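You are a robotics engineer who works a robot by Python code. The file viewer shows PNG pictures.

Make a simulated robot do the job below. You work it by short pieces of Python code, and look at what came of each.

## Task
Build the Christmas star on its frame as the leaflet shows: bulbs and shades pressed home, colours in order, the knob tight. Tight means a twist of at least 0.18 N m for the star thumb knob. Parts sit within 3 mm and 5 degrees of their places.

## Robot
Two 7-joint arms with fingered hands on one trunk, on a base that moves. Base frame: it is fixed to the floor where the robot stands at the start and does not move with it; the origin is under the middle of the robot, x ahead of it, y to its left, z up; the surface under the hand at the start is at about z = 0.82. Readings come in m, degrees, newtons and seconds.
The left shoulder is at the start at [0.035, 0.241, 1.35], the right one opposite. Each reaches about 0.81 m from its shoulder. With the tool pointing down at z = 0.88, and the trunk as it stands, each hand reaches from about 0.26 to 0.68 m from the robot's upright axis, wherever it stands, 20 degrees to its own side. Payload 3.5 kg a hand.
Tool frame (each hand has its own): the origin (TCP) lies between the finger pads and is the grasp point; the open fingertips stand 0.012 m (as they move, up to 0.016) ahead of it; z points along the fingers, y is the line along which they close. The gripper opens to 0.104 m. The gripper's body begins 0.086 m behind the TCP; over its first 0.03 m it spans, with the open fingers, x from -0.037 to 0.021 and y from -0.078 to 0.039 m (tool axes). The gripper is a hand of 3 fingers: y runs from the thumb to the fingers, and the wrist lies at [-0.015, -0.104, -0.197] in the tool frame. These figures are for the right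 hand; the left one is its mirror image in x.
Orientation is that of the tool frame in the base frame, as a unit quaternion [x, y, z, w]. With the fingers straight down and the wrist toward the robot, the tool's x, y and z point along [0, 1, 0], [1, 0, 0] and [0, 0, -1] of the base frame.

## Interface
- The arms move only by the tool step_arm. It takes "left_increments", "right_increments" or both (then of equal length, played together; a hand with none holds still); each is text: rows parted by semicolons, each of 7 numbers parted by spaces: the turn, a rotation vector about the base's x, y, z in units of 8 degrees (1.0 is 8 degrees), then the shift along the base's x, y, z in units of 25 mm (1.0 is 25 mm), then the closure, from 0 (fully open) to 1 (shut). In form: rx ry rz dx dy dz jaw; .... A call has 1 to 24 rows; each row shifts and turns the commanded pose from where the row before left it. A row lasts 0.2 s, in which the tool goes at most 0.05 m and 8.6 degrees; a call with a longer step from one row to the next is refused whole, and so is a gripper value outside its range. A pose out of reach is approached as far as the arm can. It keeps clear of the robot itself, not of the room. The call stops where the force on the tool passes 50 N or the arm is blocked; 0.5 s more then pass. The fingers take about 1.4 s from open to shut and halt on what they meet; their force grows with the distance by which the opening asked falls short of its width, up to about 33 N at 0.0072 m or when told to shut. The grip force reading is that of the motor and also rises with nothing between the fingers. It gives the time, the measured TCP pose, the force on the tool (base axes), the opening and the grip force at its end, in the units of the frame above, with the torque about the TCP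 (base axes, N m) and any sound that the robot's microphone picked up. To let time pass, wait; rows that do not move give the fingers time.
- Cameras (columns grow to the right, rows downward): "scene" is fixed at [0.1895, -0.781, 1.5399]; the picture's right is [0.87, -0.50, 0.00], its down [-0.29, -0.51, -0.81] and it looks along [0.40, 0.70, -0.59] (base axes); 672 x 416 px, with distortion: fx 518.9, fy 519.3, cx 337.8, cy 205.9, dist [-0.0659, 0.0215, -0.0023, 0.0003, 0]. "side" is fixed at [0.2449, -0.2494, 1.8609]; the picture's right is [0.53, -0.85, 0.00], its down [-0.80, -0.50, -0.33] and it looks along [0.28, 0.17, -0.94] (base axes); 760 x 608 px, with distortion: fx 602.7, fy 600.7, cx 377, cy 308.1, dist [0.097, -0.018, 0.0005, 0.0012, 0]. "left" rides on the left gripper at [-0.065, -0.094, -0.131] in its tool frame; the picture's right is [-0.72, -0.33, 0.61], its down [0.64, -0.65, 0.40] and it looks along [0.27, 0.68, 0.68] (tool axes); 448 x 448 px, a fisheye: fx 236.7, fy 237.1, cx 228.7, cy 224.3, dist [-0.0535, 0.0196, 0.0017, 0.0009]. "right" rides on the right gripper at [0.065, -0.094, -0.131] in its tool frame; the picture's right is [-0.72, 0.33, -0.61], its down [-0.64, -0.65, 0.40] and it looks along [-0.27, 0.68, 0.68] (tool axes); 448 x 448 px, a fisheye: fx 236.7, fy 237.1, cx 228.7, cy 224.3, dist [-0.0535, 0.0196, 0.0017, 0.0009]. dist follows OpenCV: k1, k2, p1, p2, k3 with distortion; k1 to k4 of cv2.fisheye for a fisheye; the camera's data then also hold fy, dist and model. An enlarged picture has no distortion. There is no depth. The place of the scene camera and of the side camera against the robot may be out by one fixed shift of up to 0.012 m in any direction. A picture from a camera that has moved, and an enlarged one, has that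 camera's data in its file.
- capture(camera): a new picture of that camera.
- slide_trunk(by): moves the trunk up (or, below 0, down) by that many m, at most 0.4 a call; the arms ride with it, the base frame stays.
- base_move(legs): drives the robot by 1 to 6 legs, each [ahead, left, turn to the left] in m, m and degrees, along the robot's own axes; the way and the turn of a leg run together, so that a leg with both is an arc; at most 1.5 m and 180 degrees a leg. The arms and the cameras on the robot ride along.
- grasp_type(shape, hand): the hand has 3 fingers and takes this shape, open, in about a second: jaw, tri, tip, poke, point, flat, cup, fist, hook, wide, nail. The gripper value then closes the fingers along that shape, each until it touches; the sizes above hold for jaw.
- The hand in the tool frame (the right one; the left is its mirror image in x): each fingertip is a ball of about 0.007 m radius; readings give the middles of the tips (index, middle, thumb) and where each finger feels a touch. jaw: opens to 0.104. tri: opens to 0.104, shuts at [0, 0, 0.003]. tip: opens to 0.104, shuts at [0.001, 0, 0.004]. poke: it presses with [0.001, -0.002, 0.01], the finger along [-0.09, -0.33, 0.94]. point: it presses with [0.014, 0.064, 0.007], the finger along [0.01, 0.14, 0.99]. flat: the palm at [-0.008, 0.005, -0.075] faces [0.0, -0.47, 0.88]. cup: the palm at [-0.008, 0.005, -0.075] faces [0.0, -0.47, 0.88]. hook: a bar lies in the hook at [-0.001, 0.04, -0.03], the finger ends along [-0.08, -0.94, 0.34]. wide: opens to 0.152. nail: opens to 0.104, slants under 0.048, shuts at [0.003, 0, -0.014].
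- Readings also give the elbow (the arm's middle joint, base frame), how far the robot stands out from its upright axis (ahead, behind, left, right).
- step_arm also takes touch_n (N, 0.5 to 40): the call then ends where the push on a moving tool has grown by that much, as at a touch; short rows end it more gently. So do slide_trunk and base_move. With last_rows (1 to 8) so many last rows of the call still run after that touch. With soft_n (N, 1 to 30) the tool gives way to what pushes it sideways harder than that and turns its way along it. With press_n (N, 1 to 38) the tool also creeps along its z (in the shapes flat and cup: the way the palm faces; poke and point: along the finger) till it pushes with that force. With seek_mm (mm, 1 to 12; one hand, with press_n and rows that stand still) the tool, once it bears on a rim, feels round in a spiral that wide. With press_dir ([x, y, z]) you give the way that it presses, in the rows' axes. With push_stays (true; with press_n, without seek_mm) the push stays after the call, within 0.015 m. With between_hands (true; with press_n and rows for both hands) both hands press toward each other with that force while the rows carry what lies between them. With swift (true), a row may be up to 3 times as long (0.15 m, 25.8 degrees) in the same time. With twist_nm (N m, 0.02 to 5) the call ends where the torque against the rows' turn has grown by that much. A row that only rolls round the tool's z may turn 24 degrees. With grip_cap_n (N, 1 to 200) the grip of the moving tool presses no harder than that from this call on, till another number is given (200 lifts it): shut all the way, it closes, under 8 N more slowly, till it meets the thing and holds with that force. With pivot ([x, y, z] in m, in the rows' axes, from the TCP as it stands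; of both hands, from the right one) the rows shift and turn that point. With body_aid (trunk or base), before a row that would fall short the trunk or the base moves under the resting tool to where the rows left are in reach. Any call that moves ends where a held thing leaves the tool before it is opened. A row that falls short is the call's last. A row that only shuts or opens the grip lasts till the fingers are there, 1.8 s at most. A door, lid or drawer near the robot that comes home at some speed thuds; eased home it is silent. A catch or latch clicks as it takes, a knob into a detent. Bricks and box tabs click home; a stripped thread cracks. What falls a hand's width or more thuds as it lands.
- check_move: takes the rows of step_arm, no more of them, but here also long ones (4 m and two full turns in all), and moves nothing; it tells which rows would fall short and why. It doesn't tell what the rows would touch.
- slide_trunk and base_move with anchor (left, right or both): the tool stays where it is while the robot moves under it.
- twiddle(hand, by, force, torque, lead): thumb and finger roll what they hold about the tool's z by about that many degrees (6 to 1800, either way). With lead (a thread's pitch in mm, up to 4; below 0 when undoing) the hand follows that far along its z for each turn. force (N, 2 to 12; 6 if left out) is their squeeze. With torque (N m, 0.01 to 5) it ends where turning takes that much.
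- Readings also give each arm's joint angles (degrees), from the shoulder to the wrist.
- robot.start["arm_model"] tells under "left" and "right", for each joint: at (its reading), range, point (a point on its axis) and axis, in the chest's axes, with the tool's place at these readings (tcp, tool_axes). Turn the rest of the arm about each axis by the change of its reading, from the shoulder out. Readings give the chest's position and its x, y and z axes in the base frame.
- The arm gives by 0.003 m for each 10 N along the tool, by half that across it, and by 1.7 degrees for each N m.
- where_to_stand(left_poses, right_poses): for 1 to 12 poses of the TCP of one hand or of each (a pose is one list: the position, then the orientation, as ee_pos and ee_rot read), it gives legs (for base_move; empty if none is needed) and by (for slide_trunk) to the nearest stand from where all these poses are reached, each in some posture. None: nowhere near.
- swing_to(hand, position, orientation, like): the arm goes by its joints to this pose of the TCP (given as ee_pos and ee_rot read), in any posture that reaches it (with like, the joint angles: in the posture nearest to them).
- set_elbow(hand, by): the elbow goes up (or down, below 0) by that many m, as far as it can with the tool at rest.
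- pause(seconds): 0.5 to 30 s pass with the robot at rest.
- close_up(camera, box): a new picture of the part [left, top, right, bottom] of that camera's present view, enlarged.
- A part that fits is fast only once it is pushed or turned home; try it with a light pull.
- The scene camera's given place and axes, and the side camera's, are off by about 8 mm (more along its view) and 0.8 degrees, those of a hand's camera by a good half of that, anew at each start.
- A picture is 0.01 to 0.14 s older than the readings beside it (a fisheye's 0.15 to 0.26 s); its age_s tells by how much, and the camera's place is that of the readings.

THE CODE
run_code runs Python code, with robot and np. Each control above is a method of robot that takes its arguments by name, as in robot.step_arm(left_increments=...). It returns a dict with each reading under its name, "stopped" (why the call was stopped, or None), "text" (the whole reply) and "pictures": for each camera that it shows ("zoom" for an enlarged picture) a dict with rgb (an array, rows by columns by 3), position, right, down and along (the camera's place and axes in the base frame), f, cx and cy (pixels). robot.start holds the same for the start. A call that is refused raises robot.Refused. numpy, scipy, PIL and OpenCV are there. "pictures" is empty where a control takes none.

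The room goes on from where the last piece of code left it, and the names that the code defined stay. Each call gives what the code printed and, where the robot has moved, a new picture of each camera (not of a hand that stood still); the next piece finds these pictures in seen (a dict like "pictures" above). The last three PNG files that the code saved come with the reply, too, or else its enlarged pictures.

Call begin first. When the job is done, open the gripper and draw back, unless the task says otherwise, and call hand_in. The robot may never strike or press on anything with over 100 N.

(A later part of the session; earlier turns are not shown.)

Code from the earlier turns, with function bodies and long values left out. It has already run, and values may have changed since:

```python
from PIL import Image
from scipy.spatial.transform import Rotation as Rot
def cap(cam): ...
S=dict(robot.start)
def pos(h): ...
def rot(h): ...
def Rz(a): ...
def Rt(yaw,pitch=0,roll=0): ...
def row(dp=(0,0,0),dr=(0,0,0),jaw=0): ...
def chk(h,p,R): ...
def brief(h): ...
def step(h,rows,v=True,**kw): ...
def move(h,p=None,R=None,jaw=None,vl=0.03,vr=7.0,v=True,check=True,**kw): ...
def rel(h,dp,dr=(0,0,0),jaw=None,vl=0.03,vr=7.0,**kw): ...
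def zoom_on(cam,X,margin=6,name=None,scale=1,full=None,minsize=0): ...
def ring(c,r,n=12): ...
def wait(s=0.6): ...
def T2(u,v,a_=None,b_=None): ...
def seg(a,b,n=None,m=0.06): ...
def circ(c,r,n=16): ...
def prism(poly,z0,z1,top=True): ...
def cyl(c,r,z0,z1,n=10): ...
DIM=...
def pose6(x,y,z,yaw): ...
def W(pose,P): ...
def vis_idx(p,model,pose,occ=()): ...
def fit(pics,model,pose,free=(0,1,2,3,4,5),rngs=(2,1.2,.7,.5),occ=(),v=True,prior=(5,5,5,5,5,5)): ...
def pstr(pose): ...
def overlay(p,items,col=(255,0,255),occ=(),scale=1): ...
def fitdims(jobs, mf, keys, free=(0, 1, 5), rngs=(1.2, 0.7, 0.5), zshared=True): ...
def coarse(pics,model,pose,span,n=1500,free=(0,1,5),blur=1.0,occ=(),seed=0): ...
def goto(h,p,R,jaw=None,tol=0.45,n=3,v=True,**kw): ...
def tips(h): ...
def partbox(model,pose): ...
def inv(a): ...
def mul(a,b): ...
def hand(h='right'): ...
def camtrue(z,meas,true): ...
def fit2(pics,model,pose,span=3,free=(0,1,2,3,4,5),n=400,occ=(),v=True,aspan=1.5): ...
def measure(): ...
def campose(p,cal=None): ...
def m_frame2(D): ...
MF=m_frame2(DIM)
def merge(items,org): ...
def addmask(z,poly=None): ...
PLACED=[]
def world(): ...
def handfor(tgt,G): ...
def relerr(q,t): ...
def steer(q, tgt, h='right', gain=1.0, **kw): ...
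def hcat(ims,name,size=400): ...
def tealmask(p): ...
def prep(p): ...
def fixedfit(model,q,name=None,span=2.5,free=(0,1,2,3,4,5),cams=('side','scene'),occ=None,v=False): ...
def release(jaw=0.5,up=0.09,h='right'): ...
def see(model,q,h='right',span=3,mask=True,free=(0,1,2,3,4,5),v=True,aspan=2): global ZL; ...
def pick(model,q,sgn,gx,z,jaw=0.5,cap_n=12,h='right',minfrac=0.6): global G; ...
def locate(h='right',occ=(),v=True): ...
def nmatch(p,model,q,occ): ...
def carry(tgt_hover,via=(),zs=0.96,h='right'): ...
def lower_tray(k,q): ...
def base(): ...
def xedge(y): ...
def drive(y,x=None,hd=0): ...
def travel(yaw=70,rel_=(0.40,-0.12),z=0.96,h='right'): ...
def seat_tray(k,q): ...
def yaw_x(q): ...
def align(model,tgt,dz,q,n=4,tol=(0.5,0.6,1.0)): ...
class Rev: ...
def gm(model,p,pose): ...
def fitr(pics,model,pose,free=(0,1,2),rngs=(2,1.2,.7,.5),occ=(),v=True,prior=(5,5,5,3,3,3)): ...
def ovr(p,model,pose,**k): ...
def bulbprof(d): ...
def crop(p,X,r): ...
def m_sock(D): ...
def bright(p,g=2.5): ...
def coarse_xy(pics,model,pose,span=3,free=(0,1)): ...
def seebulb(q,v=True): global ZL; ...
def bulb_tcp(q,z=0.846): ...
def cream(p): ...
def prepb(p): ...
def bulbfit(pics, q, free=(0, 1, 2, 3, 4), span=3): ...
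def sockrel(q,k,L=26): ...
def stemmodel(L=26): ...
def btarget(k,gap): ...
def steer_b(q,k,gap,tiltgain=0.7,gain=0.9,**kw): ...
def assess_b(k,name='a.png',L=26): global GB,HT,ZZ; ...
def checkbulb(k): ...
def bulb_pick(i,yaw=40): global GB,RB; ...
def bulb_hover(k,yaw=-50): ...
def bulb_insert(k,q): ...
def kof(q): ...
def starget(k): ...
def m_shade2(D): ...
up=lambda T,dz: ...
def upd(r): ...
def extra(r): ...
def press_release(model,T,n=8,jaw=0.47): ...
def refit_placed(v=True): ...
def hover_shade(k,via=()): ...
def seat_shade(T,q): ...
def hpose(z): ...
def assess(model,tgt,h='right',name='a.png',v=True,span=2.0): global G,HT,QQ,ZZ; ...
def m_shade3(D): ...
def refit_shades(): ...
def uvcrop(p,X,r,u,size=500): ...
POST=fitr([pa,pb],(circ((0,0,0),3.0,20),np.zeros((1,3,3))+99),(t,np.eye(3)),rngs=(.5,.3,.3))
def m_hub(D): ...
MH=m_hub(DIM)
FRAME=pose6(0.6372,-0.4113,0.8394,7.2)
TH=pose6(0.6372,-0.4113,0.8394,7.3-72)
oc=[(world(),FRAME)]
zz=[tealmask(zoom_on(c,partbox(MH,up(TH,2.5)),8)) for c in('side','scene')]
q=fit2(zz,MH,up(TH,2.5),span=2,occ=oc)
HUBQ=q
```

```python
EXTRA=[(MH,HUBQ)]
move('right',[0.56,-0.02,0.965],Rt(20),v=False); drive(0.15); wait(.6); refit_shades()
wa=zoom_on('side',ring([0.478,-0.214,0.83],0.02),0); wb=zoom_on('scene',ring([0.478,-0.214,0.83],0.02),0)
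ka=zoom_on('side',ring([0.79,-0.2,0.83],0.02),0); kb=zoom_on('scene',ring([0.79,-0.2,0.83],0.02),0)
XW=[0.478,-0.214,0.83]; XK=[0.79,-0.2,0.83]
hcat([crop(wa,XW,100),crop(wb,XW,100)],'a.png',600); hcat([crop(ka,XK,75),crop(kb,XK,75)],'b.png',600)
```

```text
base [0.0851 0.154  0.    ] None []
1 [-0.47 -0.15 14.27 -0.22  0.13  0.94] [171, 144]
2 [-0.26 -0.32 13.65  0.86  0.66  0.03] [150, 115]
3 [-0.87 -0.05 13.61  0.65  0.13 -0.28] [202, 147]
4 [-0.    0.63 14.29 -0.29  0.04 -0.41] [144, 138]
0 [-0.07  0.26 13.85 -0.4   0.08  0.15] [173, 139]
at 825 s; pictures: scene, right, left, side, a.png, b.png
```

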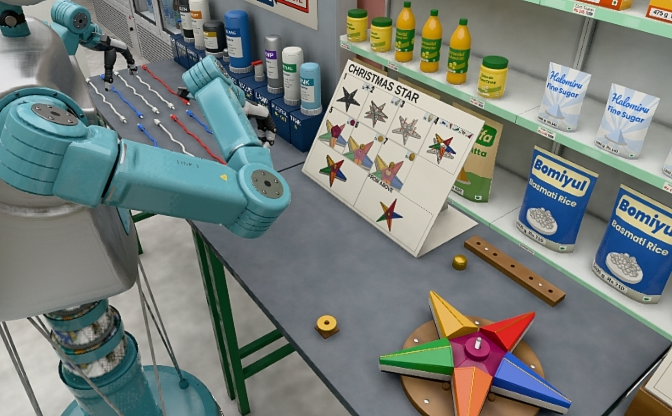

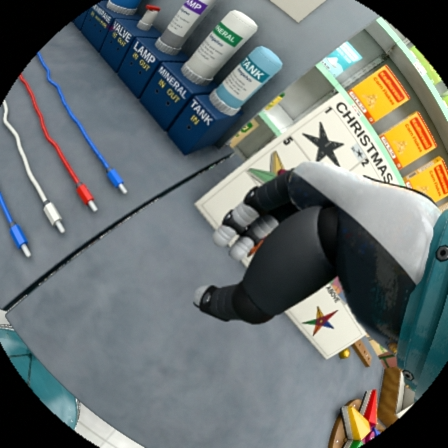

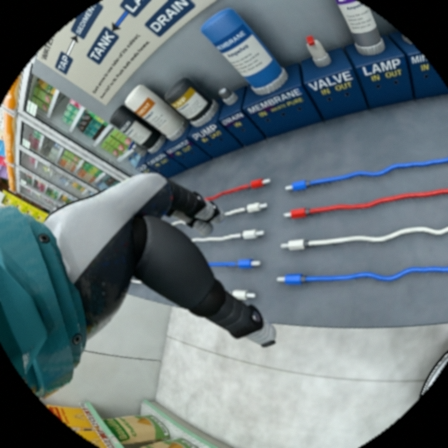

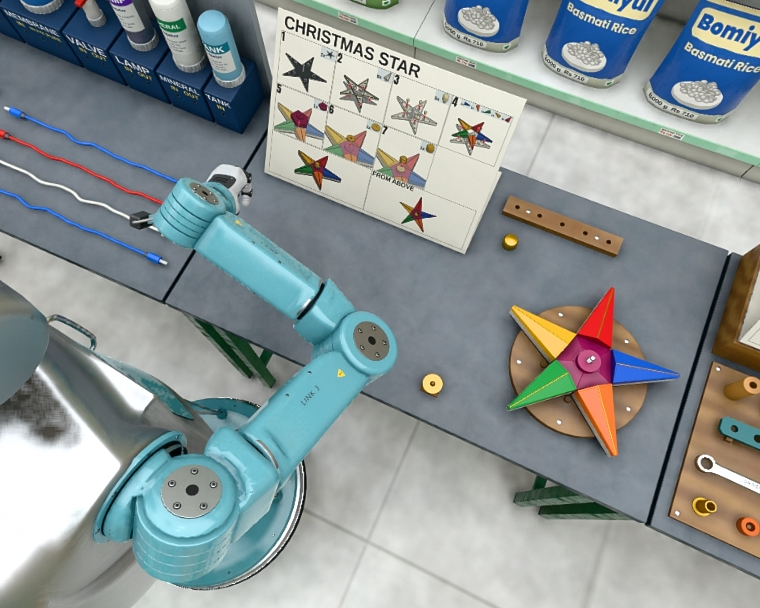

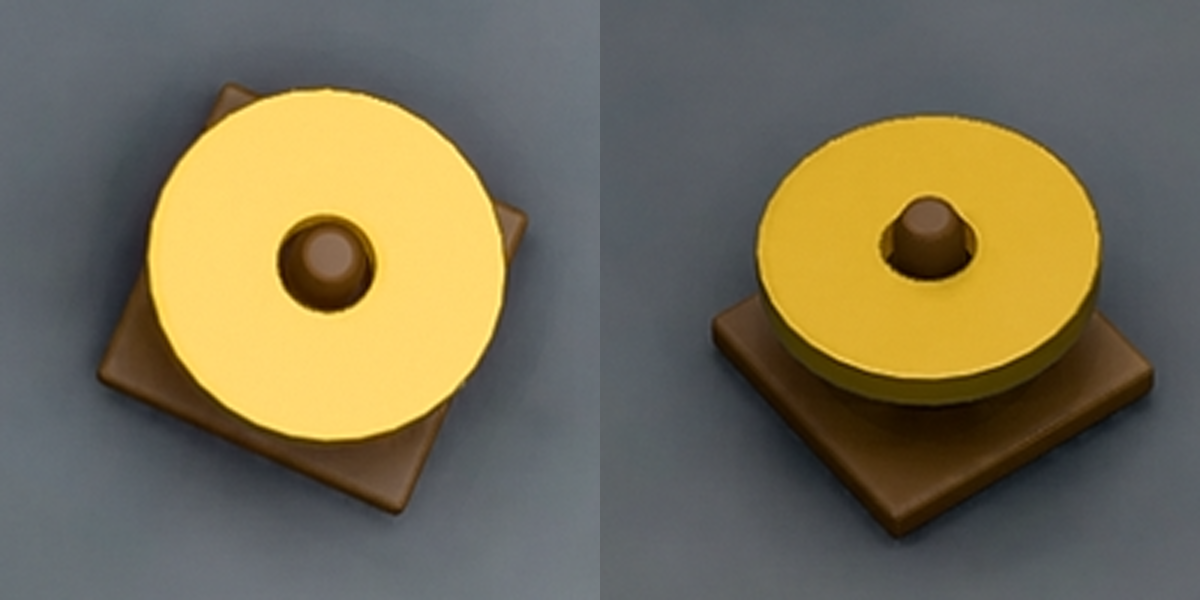

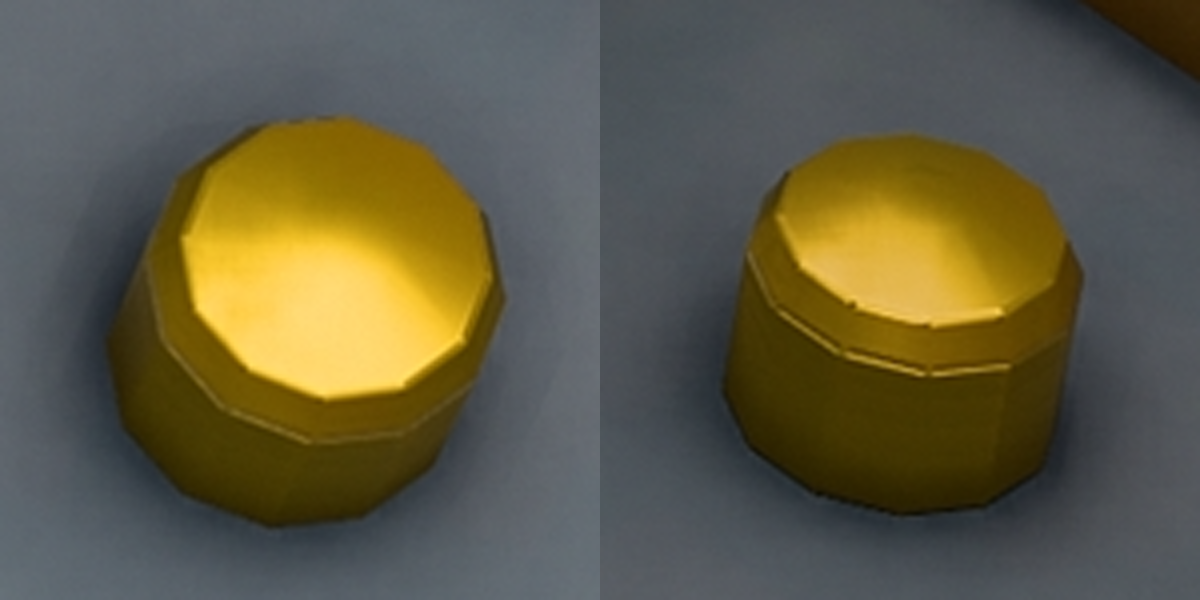

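```python
wc,e=T2(uvcrop(wa,XW,100,(327,264),600),uvcrop(wb,XW,100,(329,243),600),wa,wb); print(wc,e)
print('peg',T2(uvcrop(wa,XW,100,(332,257),600),uvcrop(wb,XW,100,(332,217),600),wa,wb),'plate',T2(uvcrop(wa,XW,100,(400,510),600),uvcrop(wb,XW,100,(297,520),600),wa,wb))
DIM.update(wr=17.,wi=4.7,wth=3.5)
def m_wash(D): return np.vstack([circ((0,0,0),D['wr'],48),circ((0,0,0),D['wi'],20),circ((0,0,-D['wth']),D['wr'],48)]),np.array(cyl((0,0),D['wr']-.1,-D['wth'],-.02,24))
jobs=[[[wa,wb],(wc,np.eye(3))]]; fitdims(jobs,m_wash,['wr','wi','wth'],free=(0,1),rngs=(1,.6,.4)); WASH=jobs[0][1]; MWa=m_wash(DIM)
kc,e=T2(uvcrop(ka,XK,75,(336,258),600),uvcrop(kb,XK,75,(322,229),600),ka,kb); print(kc,e)
v,e=T2(uvcrop(ka,XK,75,(326,400),600),uvcrop(kb,XK,75,(256,305),600),ka,kb); d=v-kc; print(v,e,np.hypot(*d[:2]),np.degrees(np.arctan2(d[1],d[0])))
DIM.update(kr=13.,kt=11.4,kh=20.,kc=3.)
def m_knob(D):
    a=np.radians(30*np.arange(12)); o=list(zip(D['kr']*np.cos(a),D['kr']*np.sin(a))); t=list(zip(D['kt']*np.cos(a),D['kt']*np.sin(a)))
    lp=lambda P,z:[seg((*P[i],z),(*P[(i+1)%12],z),3,0.2) for i in range(12)]
    E=lp(o,0)+lp(t,D['kh'])+lp(o,D['kh']-D['kc']); T=prism(o,0,D['kh']-D['kc'])+prism(t,0,D['kh'])
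    return np.vstack(E),np.array(T,float)
jobs=[[[ka,kb],pose6(kc[0],kc[1],kc[2]-0.02,np.degrees(np.arctan2(d[1],d[0]))%30)]]; fitdims(jobs,m_knob,['kr','kt','kh','kc'],rngs=(1,.6,.4)); KNOB=jobs[0][1]; MKn=m_knob(DIM)
hcat([crop({**p,'rgb':overlay(p,[(MWa,WASH)])},XW,90) for p in(wa,wb)]+[crop({**p,'rgb':overlay(p,[(MKn,KNOB)])},XK,70) for p in(ka,kb)],'a.png',360)
```

```text
[ 0.4807 -0.2147  0.8374] [0.13, 0.13]
peg (array([ 0.4808, -0.2149,  0.8412]), [0.29, 0.29]) plate (array([ 0.4674, -0.232 ,  0.8223]), [0.23, 0.23])
{'wr': np.float64(16.78), 'wi': np.float64(4.68), 'wth': np.float64(3.83)} med 0.04065362787155734
p=[ 480.7 -214.4  837. ] yaw=0.00 pitch=0.00 roll=0.00
[ 0.7899 -0.2012  0.839 ] [0.06, 0.06]
[ 0.7787 -0.2061  0.8393] [0.02, 0.02] 0.012326207440324345 -156.26422642164107
{'kr': np.float64(13.83), 'kt': np.float64(12.02), 'kh': np.float64(20.05), 'kc': np.float64(3.57)} med 0.04893348185708251
p=[ 789.9 -200.9  819.1] yaw=23.25 pitch=0.00 roll=0.00
at 825 s; pictures: a.png
```

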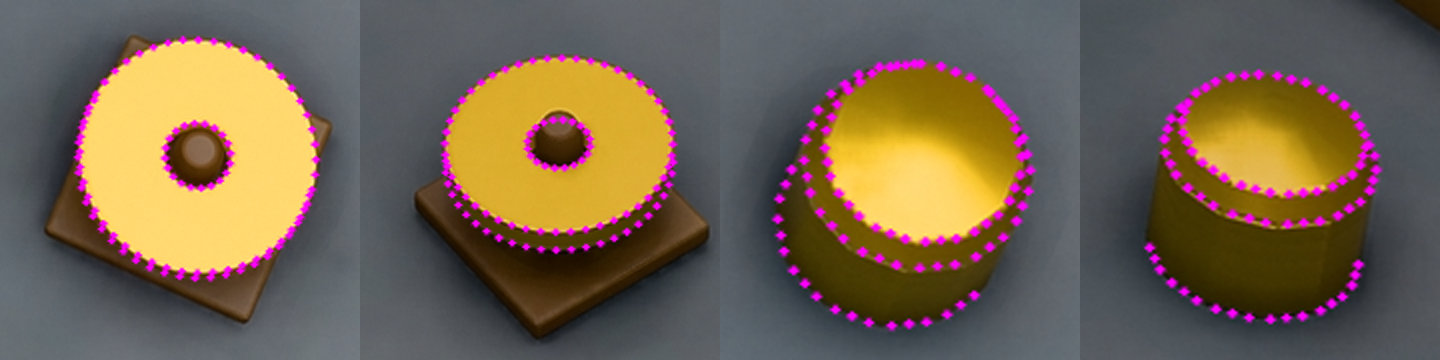

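```python
def intool(q,z): return mul(inv(hpose(z)),q)
def seew(q,model=None,free=(0,1,2),v=True,span=3):
    global ZL
    model=model or MWa; z=zoom_on('right',partbox(model,q),8); ZL=z
    q2=coarse([z],model,q,span,300,free=(0,1,2),blur=.5); q2=fit([z],model,q2,free,rngs=(1,.6,.4),v=False)
    n=nmatch(z,model,q2,()); g=intool(q2,z)
    if v: print('  seen',((q2[0]-q[0])*1000).round(2),'in tool',(g[0]*1000).round(2),n,len(vis_idx(z,model,q2)),'reading z',pos('right')[2])
    return q2,g,n
RW=Rt(5)
move('right',[0.52,-0.05,0.95],RW,jaw=0.55,v=False); move('right',[0.481,-0.214,0.93],RW,v=False); move('right',[0.481,-0.214,0.865],RW,vl=.015); wait(.6); print(S['right_elbow'])
q,g,n=seew(WASH)
def toolmove(g,want,vl=0.004,**kw):
    dp=rot('right')@(g[0]-np.array(want)/1000); r=rel('right',dp,vl=vl,v=False,**kw); wait(.6); return r
toolmove(g,(0,-0.5,10),vl=.008,touch_n=2.5); q,g,n=seew(q); assert n>50
toolmove(g,(0,-0.5,1.6),touch_n=2.5); q,g,n=seew(q); print(S['right_fingertips'])
zz=[zoom_on(c,ring(WASH[0],0.035),0) for c in('side','scene')]
hcat([overlay(ZL,[(MWa,q)])]+[crop(p,WASH[0],150) for p in zz],'a.png',400)
```

```text
R t=830.6 p=[ 0.4806 -0.2118  0.8634] yaw=5.27 tilt=0.34 F=[-0.1, 0.5, -0.5] M=[0.03, 0.01, 0.0] gap=0.0465 gf=0.0 q=[32, 88, -58, 127, 32, -41, 60]
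[0.1799, -0.3872, 1.1821]
  seen [-1.62  0.15  0.17] in tool [-1.93 -0.57 26.6 ] 82 93 reading z 0.8635
  seen [ 1.5   0.52 -0.34] in tool [ 0.37 -0.87 10.26] 85 92 reading z 0.8471
  seen [-0.43  0.24  1.99] in tool [ 0.06 -0.17  1.09] 89 92 reading z 0.8393
[[0.0083, 0.0299, 0.0035], [-0.0084, 0.0309, 0.0036], [-0.0001, -0.0307, 0.0033]]
at 835 s; pictures: scene, right, side, a.png
```

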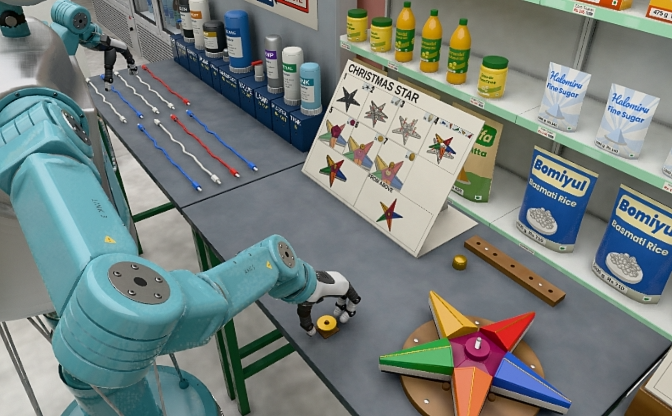

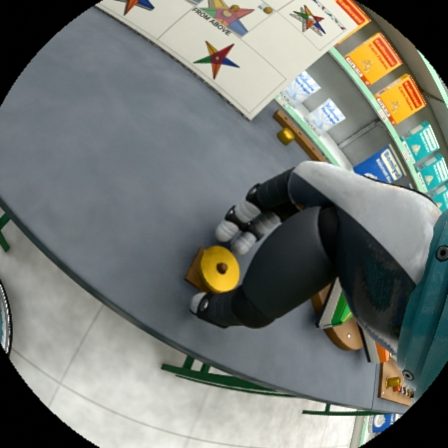

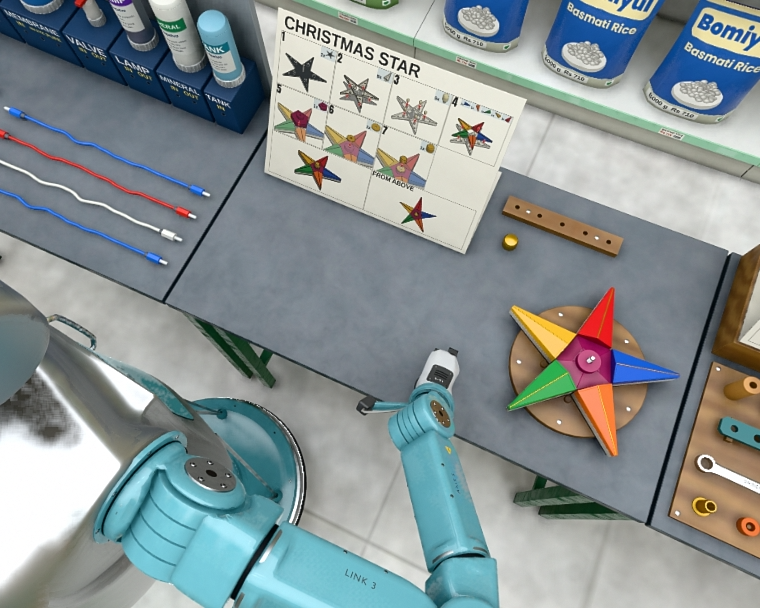

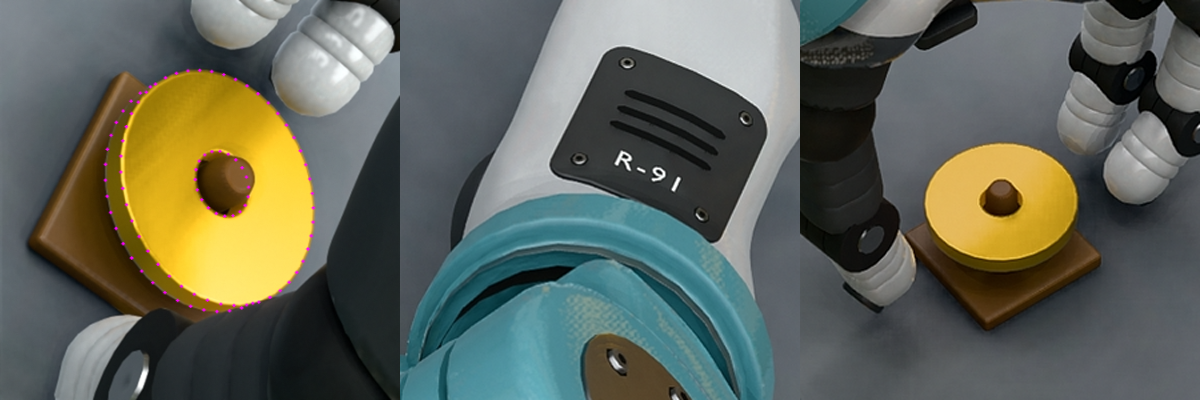

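```python
step('right',[row(jaw=1.0)],grip_cap_n=8); wait(.6)
q,g,n=seew(q,free=(0,1,2,3,4)); print(pstr(q))
r=rel('right',[0,0,0.016],vl=0.003,touch_n=4); wait(.6)
z=cap('right'); q,g,n=seew(mul(hpose(z),g),free=(0,1,2,3,4)); print(pstr(q)); G=g
zz=[zoom_on(c,ring(WASH[0],0.035),0) for c in('scene',)]
hcat([overlay(ZL,[(MWa,q)])]+[crop({**p,'rgb':overlay(p,[(MWa,q)])},WASH[0]+[0,0,0.005],150) for p in zz],'a.png',400)
```

```text
R t=835.9 p=[ 0.4795 -0.2144  0.8394] yaw=5.35 tilt=0.47 F=[0.2, -1.1, 0.9] M=[0.03, 0.03, 0.01] gap=0.0279 gf=4.1 q=[30, 86, -59, 124, 28, -39, 62]
    None ['right_mean force: [0.11, 0.18, 0.03]', 'right_touch: [[0.0069, 0.0134, 0.0037], [-0.008, 0.0149, 0.004], [-0.001, -0.0169, 0.0027]]']
  seen [-0.2  -0.62 -0.61] in tool [-0.53 -0.45  1.93] 69 92 reading z 0.8394
p=[ 480.  -214.1  838.2] yaw=0.00 pitch=0.36 roll=-0.51
R t=838.3 p=[ 0.4794 -0.2133  0.8541] yaw=5.35 tilt=0.47 F=[0.9, -0.1, -0.5] M=[-0.01, 0.02, -0.02] gap=0.0261 gf=5.9 q=[31, 88, -58, 126, 30, -40, 61]
    None ['right_touch: [[0.0065, 0.0138, 0.0035], [-0.007, 0.0145, 0.0036], [-0.0003, -0.0166, 0.0027]]']
  seen [-0.56  0.13  0.48] in tool [-0.36 -1.    1.45] 71 92 reading z 0.854
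p=[ 479.  -215.5  853.7] yaw=-0.02 pitch=0.37 roll=0.49
at 839 s; pictures: scene, right, side, a.png
```

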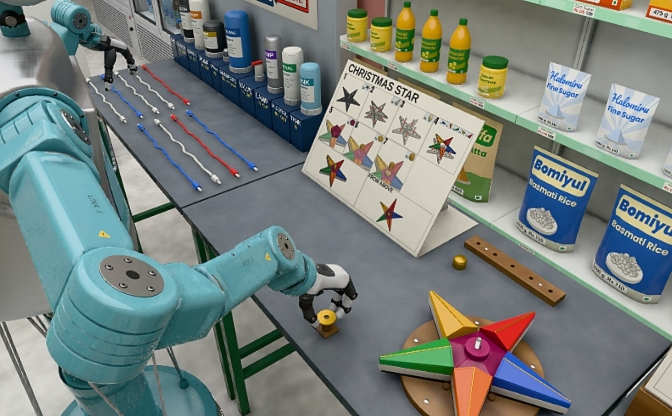

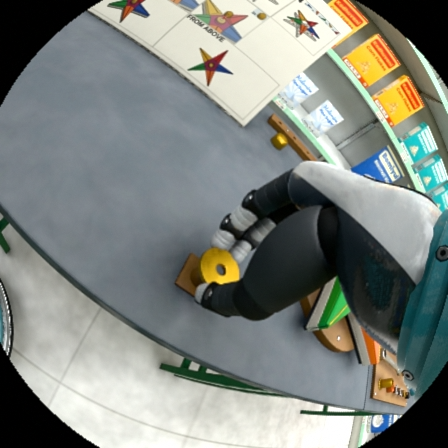

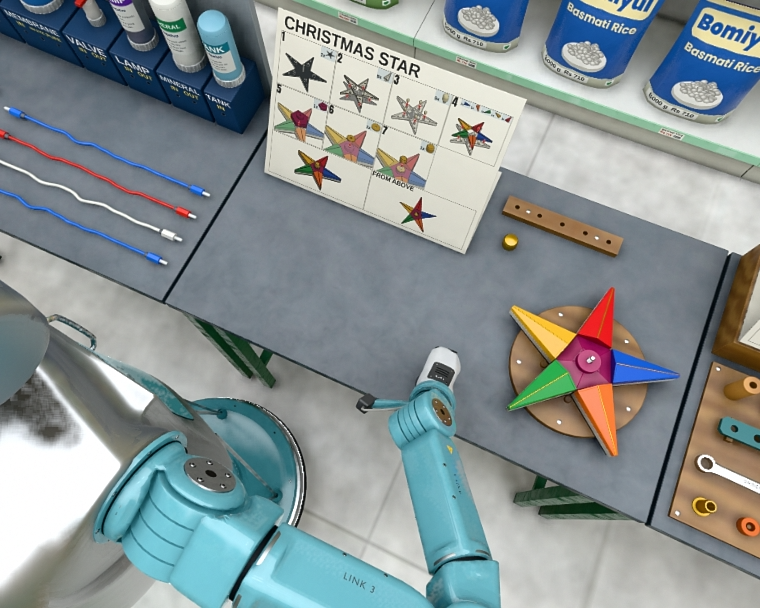

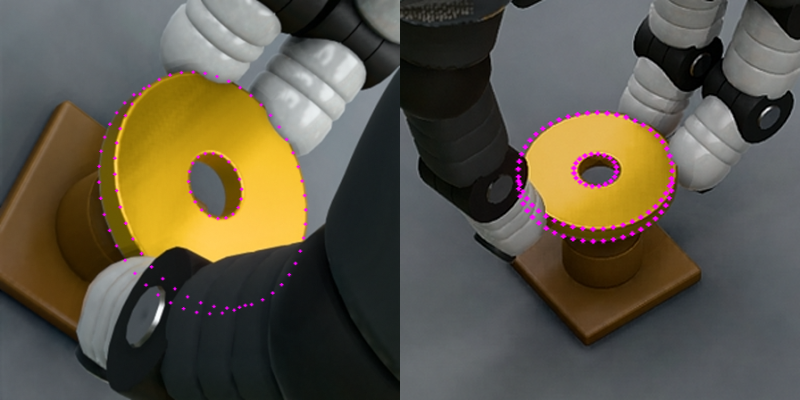

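```python
def world(): return merge([(MF,FRAME)]+PLACED+EXTRA,FRAME)
MPT=(circ((0,0,0),3.0,20),np.zeros((1,3,3))+99)
def refit_post():
    global POST
    zz=[zoom_on(c,ring(POST[0],0.02),0) for c in('side','scene')]; POST=fitr(zz,MPT,coarse(zz,MPT,POST,1.5,120,free=(0,1),blur=.3),rngs=(.5,.3,.3))
refit_post()
move('right',[0.49,-0.21,0.95],v=False,vl=0.02); move('right',[0.54,-0.17,0.95],Rt(-10),v=False,vl=0.02); drive(-0.06,x=0.12)
def assess_r(model,tgt,name='a.png',span=2.0,free=(0,1,2,3,4)):
    global G,ZZ,QQ,HT
    full=cap('right'); q=mul(hpose(full),G); z=addmask(zoom_on('right',np.vstack([partbox(model,q),POST[0]]),6,full=full))
    fix,zw,full=locate('right',[(model,q)],False); z['fix']=fix; HT=hpose(z); q=mul(HT,G); occ=[(world(),FRAME)]
    zs=[tealmask(zoom_on(c,partbox(model,q),8)) for c in('side','scene')]
    zs=[p for p in zs if len(vis_idx(p,model,q,occ))>25 and (p['cam']=='scene' or USESIDE)]
    q=coarse([z]+zs,model,q,span,300,free=(0,1,2),blur=0.5,occ=occ)
    q=fit([z]+zs,model,q,free,rngs=(1.0,.6,.4),v=False,occ=occ); G=mul(inv(HT),q)
    print('  rel:',((q[0]-tgt[0])*1000).round(2),'tilt',np.degrees(q[1][:2,2]).round(2),[(p['cam'],nmatch(p,model,q,occ),len(vis_idx(p,model,q,occ))) for p in[z]+zs],'G',(G[0]*1000).round(2))
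    ZZ=[z]+zs; QQ=q
    if name: hcat([overlay(z,[(model,q),(MPT,POST)],occ=occ)]+[crop({**p,'rgb':overlay(p,[(model,q),(MPT,POST)],occ=occ)},q[0],130) for p in zs],name,400)
    return q
USESIDE=False
def steer_r(q,p,tiltgain=0.7,gain=1.0,**kw):
    rv=np.cross(q[1][:,2],[0,0,1])*tiltgain; dR=Rot.from_rotvec(rv).as_matrix(); dp=np.array(p)+dR@(HT[0]-q[0])-HT[0]; dp[:2]*=gain
    r=rel('right',dp,np.degrees(rv),vl=kw.pop('vl',0.01),vr=3,v=False,**kw); wait(.6); return r
move('right',np.r_[POST[0][:2],0.95],Rt(-29),v=False,vl=0.02); move('right',np.r_[POST[0][:2],0.922],Rt(-29),vl=0.01,v=False); wait(.6)
q=assess_r(MWa,POST,span=3); steer_r(q,POST[0]+[0,0,0.0075]); q=assess_r(MWa,POST)
```

```text
fit p=[ 637.2 -411.3  904.2] yaw=0.00 pitch=0.00 roll=0.00 n [(20, 20), (20, 20)] med 0.03
base [ 0.1218 -0.0607 -0.1   ] None ['right_touch: [[0.0068, 0.0135, 0.0044], [-0.0069, 0.0138, 0.0039], [-0.0009, -0.0172, 0.0031]]']
  rel: [ 0.26 -0.93 14.58] tilt [-0.27 -0.81] [('right', 60, 60), ('scene', 92, 94)] G [-0.81 -0.07  2.32]
  rel: [ 0.7  -0.07  7.79] tilt [-0.05 -0.38] [('right', 59, 60), ('scene', 90, 94)] G [-0.78 -0.08  2.27]
at 849 s; pictures: scene, right, left, side, a.png
```

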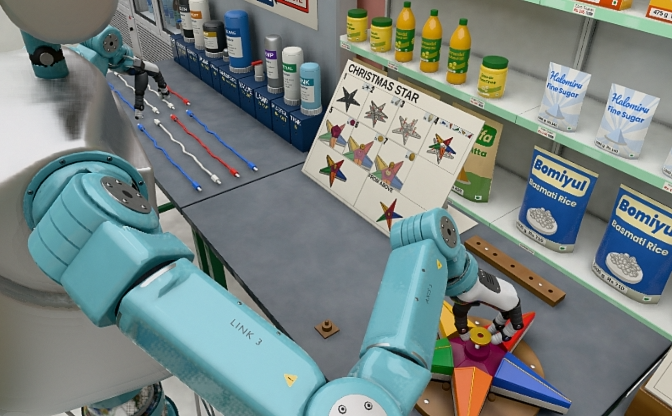

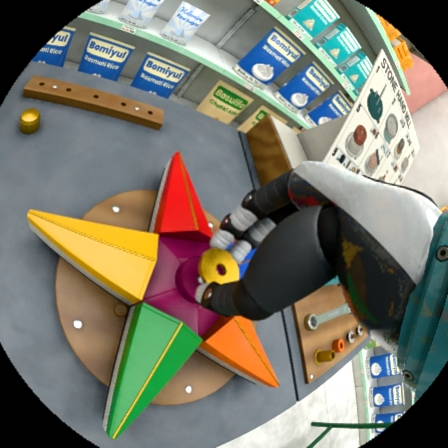

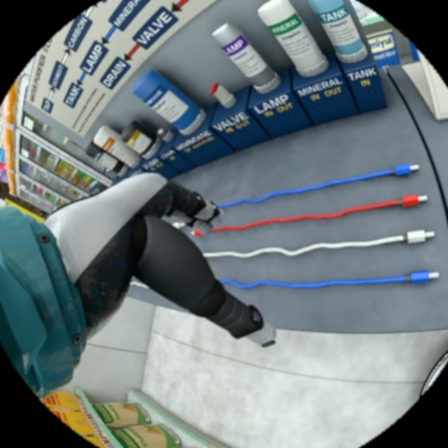

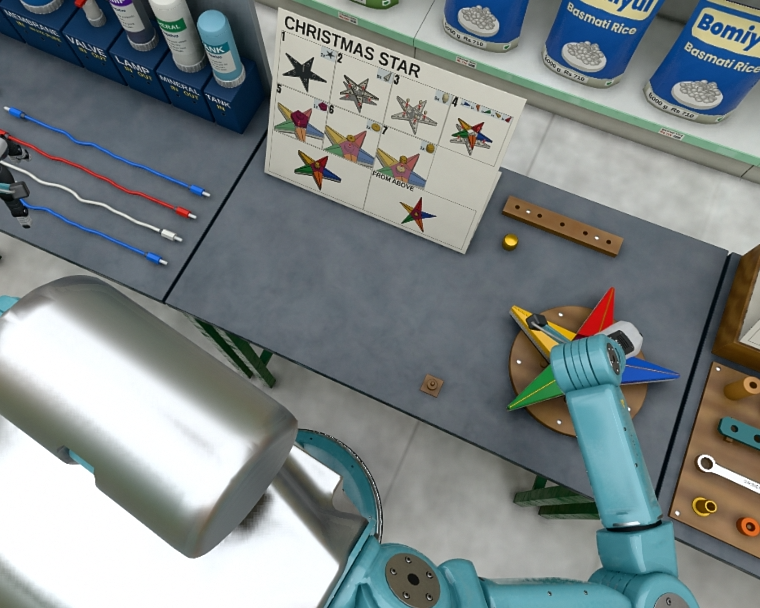

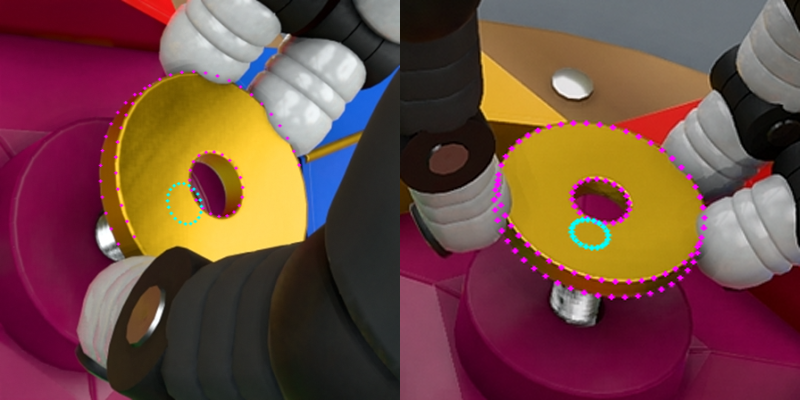

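```python
r=steer_r(q,POST[0]+[0,0,-0.002],tiltgain=0,gain=0.8,vl=0.002,touch_n=2); q=assess_r(MWa,POST)
if not r['stopped']:
    r=steer_r(q,POST[0]+[0,0,-0.0125],tiltgain=0,gain=0.6,vl=0.002,touch_n=2); q=assess_r(MWa,POST)
print(S['right_mean force'])
if (q[0]-POST[0])[2]<-0.008:
    step('right',[row(jaw=0.66)]); wait(.6); rel('right',[0,0,0.03],vl=0.006,touch_n=4); rel('right',[0,0,0.04],v=False)
    move('right',[0.60,-0.22,0.965],Rt(20),v=False); wait(.6)
    q0=(np.r_[POST[0][:2],0.8895],np.eye(3)); zz=[tealmask(zoom_on(c,ring(q0[0],0.03),0)) for c in('side','scene')]
    WQ=fit2(zz,MWa,q0,span=1.5,free=(0,1,2,3,4)); print((WQ[0]-q0[0])*1000, W(HUBQ,[0,0,DIM['hbz']]))
    hcat([crop({**p,'rgb':overlay(p,[(MWa,WQ)])},WQ[0],130) for p in zz],'b.png',400)
```

```text
rel: [-0.01  0.2  -1.47] tilt [-0.21 -0.6 ] [('right', 57, 58), ('scene', 91, 94)] G [-0.81 -0.04  2.31]
R t=852.6 p=[ 0.6387 -0.4111  0.8992] yaw=-28.82 tilt=0.34 F=[1.2, 0.1, 0.1] M=[-0.03, -0.01, 0.03] gap=0.0232 gf=6.6 q=[48, 57, -50, 110, 30, -83, 73]
    stopped in row 7 (right hand): the force on the tool changed by as much as was asked; the commanded pose now lies on the row's line, as far along as the tool got ['right_touch: [[0.0064, 0.0135, 0.0072], [-0.0056, 0.0136, 0.0108], [-0.002, -0.0178, 0.0105]]']
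  rel: [ -2.31   2.08 -10.3 ] tilt [-1.27  1.59] [('right', 46, 53), ('scene', 45, 85)] G [-0.42 -3.44  5.2 ]
[0.38, 0.12, 1.04]
R t=854.3 p=[ 0.6374 -0.4099  0.8989] yaw=-28.82 tilt=0.34 F=[0.3, 1.1, 0.0] M=[0.02, 0.01, -0.01] gap=0.0360 gf=0.0 q=[48, 57, -50, 110, 30, -83, 73]
    None ['right_mean force: [0.0, 0.01, 0.19]']
R t=856.7 p=[ 0.6396 -0.4108  0.9291] yaw=-28.82 tilt=0.34 F=[-0.8, 0.5, 1.0] M=[0.01, -0.01, 0.01] gap=0.0360 gf=0.1 q=[50, 58, -48, 112, 33, -87, 71]
  fit p=[ 636.5 -410.7  889.9] yaw=0.56 pitch=-0.22 roll=0.38 n [(93, 94), (90, 94)] med 0.06
[-0.6486  0.6201  0.3824] [ 0.638  -0.4115  0.8856]
at 860 s; pictures: scene, right, side, a.png, b.png
```

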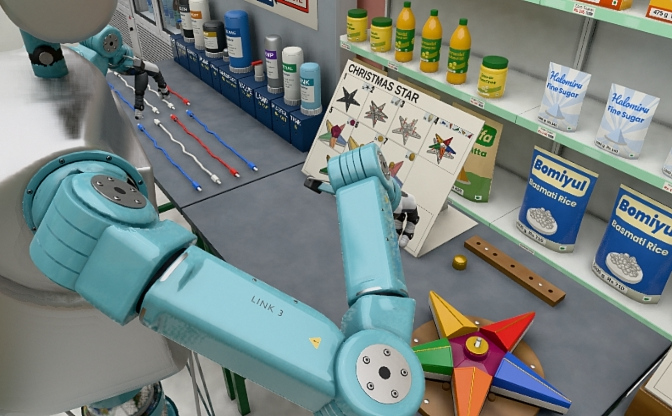

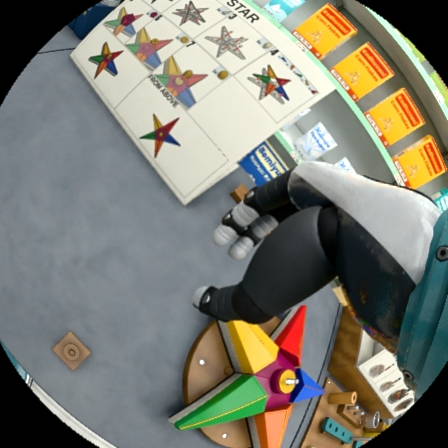

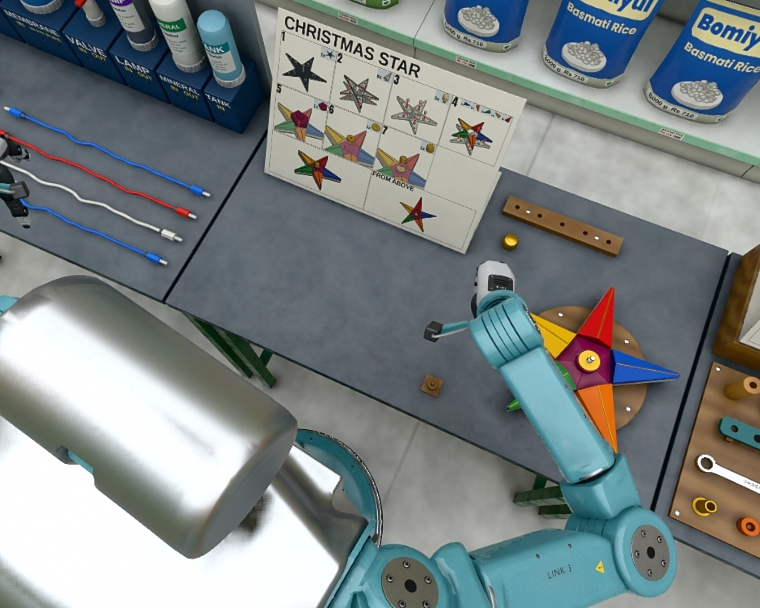

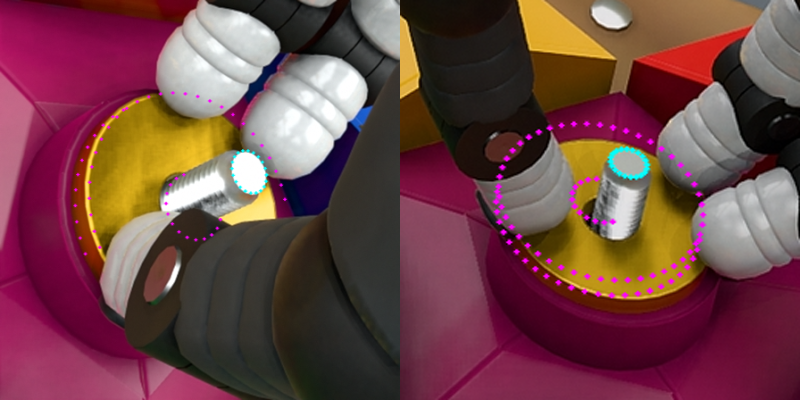

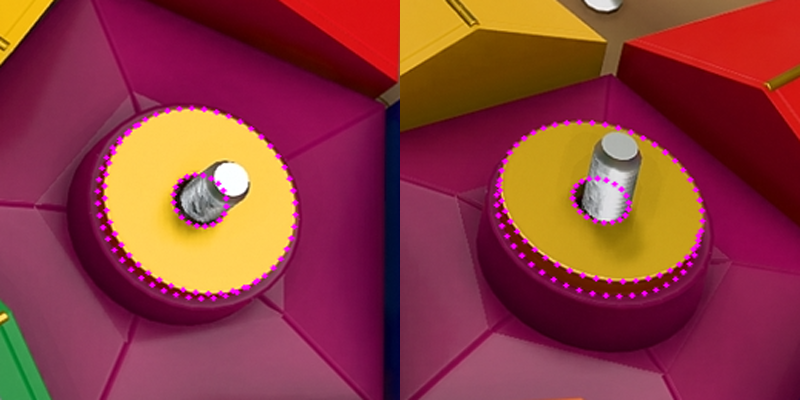

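```python
EXTRA=[(MH,HUBQ),(MWa,WQ)]
RK=Rt(20); print(chk('right',np.r_[KNOB[0][:2],0.834],RK)['text'].split('\n')[0])
move('right',[0.72,-0.26,0.94],RK,jaw=0.6,v=False); move('right',[0.785,-0.215,0.90],RK,v=False,vl=0.02); move('right',np.r_[KNOB[0][:2],0.868],RK,vl=0.012,touch_n=3); wait(.6)
q,g,n=seew(KNOB,MKn); assert n>35
toolmove(g,(0,0.3,24),vl=.006,touch_n=2.5); q,g,n=seew(q,MKn); assert n>35
r=toolmove(g,(0,0.3,14),touch_n=2.5); q,g,n=seew(q,MKn); assert n>35
im1=overlay(ZL,[(MKn,q)])
step('right',[row(jaw=1.0)],grip_cap_n=12); wait(.6)
r=rel('right',[0,0,0.025],vl=0.005); wait(.6)
z=cap('right'); q,g,n=seew(mul(hpose(z),g),MKn,free=(0,1,2,3,4,5)); print(pstr(q)); G=g
hcat([im1,overlay(ZL,[(MKn,q)])],'a.png',400)
```

```text
every row is in reach
R t=865.4 p=[ 0.7886 -0.2003  0.8678] yaw=20.20 tilt=0.11 F=[-0.3, 0.3, 0.0] M=[0.02, 0.0, -0.01] gap=0.0413 gf=0.1 q=[66, 18, -58, 58, 46, -55, 14]
  seen [-0.84  0.75 -0.24] in tool [ 0.2   1.27 48.33] 76 79 reading z 0.8678
  seen [ 0.36 -0.18  0.36] in tool [ 0.2  -1.4  23.67] 76 79 reading z 0.842
  seen [ 0.38 -0.09  0.86] in tool [ 0.91  0.91 13.92] 79 79 reading z 0.8326
R t=871.1 p=[ 0.7898 -0.2006  0.8328] yaw=20.20 tilt=0.11 F=[0.0, -0.1, 1.2] M=[-0.04, -0.02, 0.03] gap=0.0193 gf=8.6 q=[64, 16, -58, 53, 46, -50, 11]
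    None ['right_mean force: [0.09, -0.13, 0.16]', 'right_touch: [[0.0074, 0.0092, 0.0037], [-0.0052, 0.0114, 0.0042], [-0.001, -0.0151, 0.0027]]']
R t=873.2 p=[ 0.7898 -0.2003  0.8584] yaw=20.11 tilt=0.41 F=[1.0, -1.1, -0.4] M=[0.02, -0.04, -0.01] gap=0.0175 gf=9.8 q=[66, 17, -58, 56, 46, -54, 13]
    None ['right_touch: [[0.0065, 0.01, 0.0055], [-0.0053, 0.0108, 0.004], [-0.001, -0.0143, 0.0024]]']
  seen [-1.91 -1.15 -0.33] in tool [ 0.48 -1.28 14.26] 61 76 reading z 0.8583
p=[ 788.  -200.7  844.2] yaw=27.62 pitch=0.79 roll=-0.93
at 874 s; pictures: scene, right, side, a.png
```

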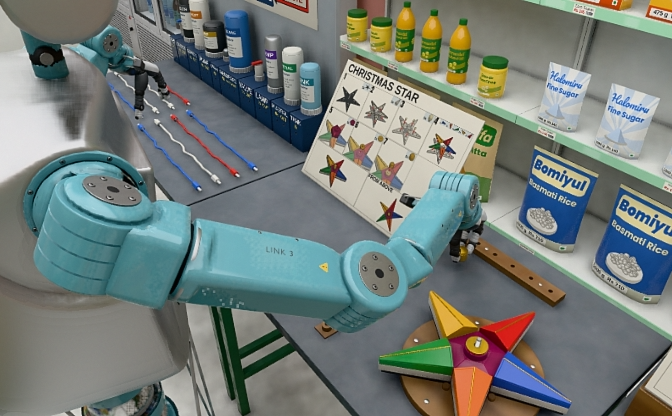

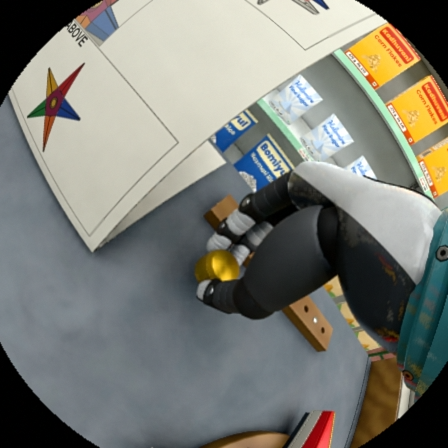

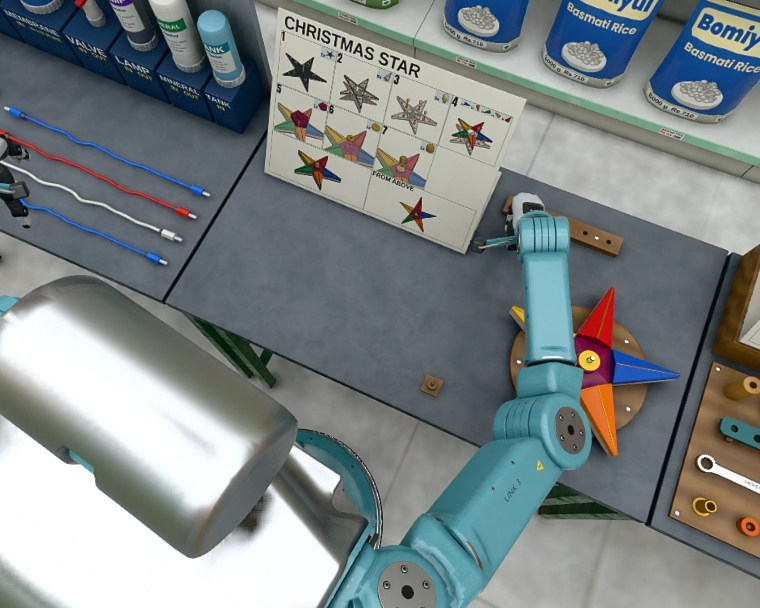

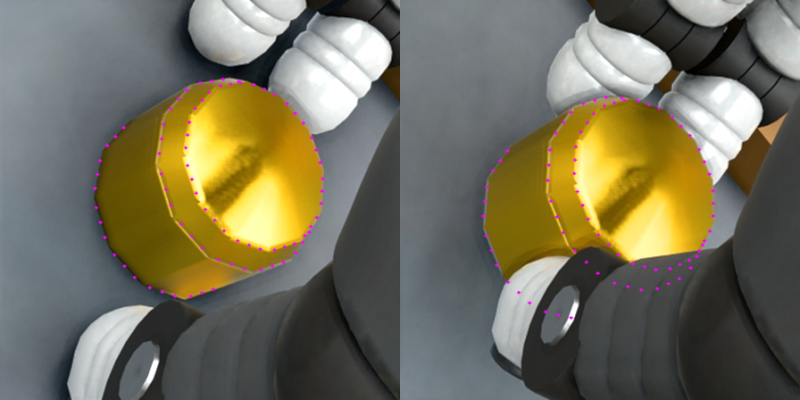

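```python
move('right',[0.77,-0.25,0.90],v=False,vl=0.02); move('right',[0.72,-0.32,0.955],Rt(0),v=False,vl=0.02)
move('right',np.r_[POST[0][:2],0.955],Rt(-29),v=False,vl=0.02); move('right',np.r_[POST[0][:2],0.932],Rt(-29),vl=0.01,v=False); wait(.6)
F6=(0,1,2,3,4,5)
q=assess_r(MKn,POST,span=3,free=F6); steer_r(q,POST[0]+[0,0,0.008]); q=assess_r(MKn,POST,free=F6); Image.open('a.png').save('b.png')
for y in(-5,20,45): move('right',None,Rz(y+29 if y==-5 else 25)@rot('right'),v=False,vr=5)
wait(.6); print(brief('right')); USESIDE=True; q=assess_r(MKn,POST,free=F6)
```

```text
rel: [ 0.24 -0.19 13.65] tilt [-0.74  0.68] [('right', 44, 44), ('scene', 74, 79)] G [ 0.34 -1.09 13.8 ]
  rel: [0.16 0.21 8.03] tilt [-0.85 -0.04] [('right', 44, 44), ('scene', 77, 80)] G [ 0.53 -0.95 13.77]
R t=887.6 p=[ 0.639  -0.4117  0.928 ] yaw=44.72 tilt=0.67 F=[-0.3, -0.4, 0.4] M=[-0.02, -0.02, 0.02] gap=0.0189 gf=8.2 q=[53, 64, -47, 92, 89, -60, -29]
  rel: [ 0.63 -0.89  8.63] tilt [-0.77  0.17] [('right', 44, 44), ('side', 83, 87)] G [ 0.56 -0.68 14.49]
at 888 s; pictures: scene, right, side, b.png, a.png
```

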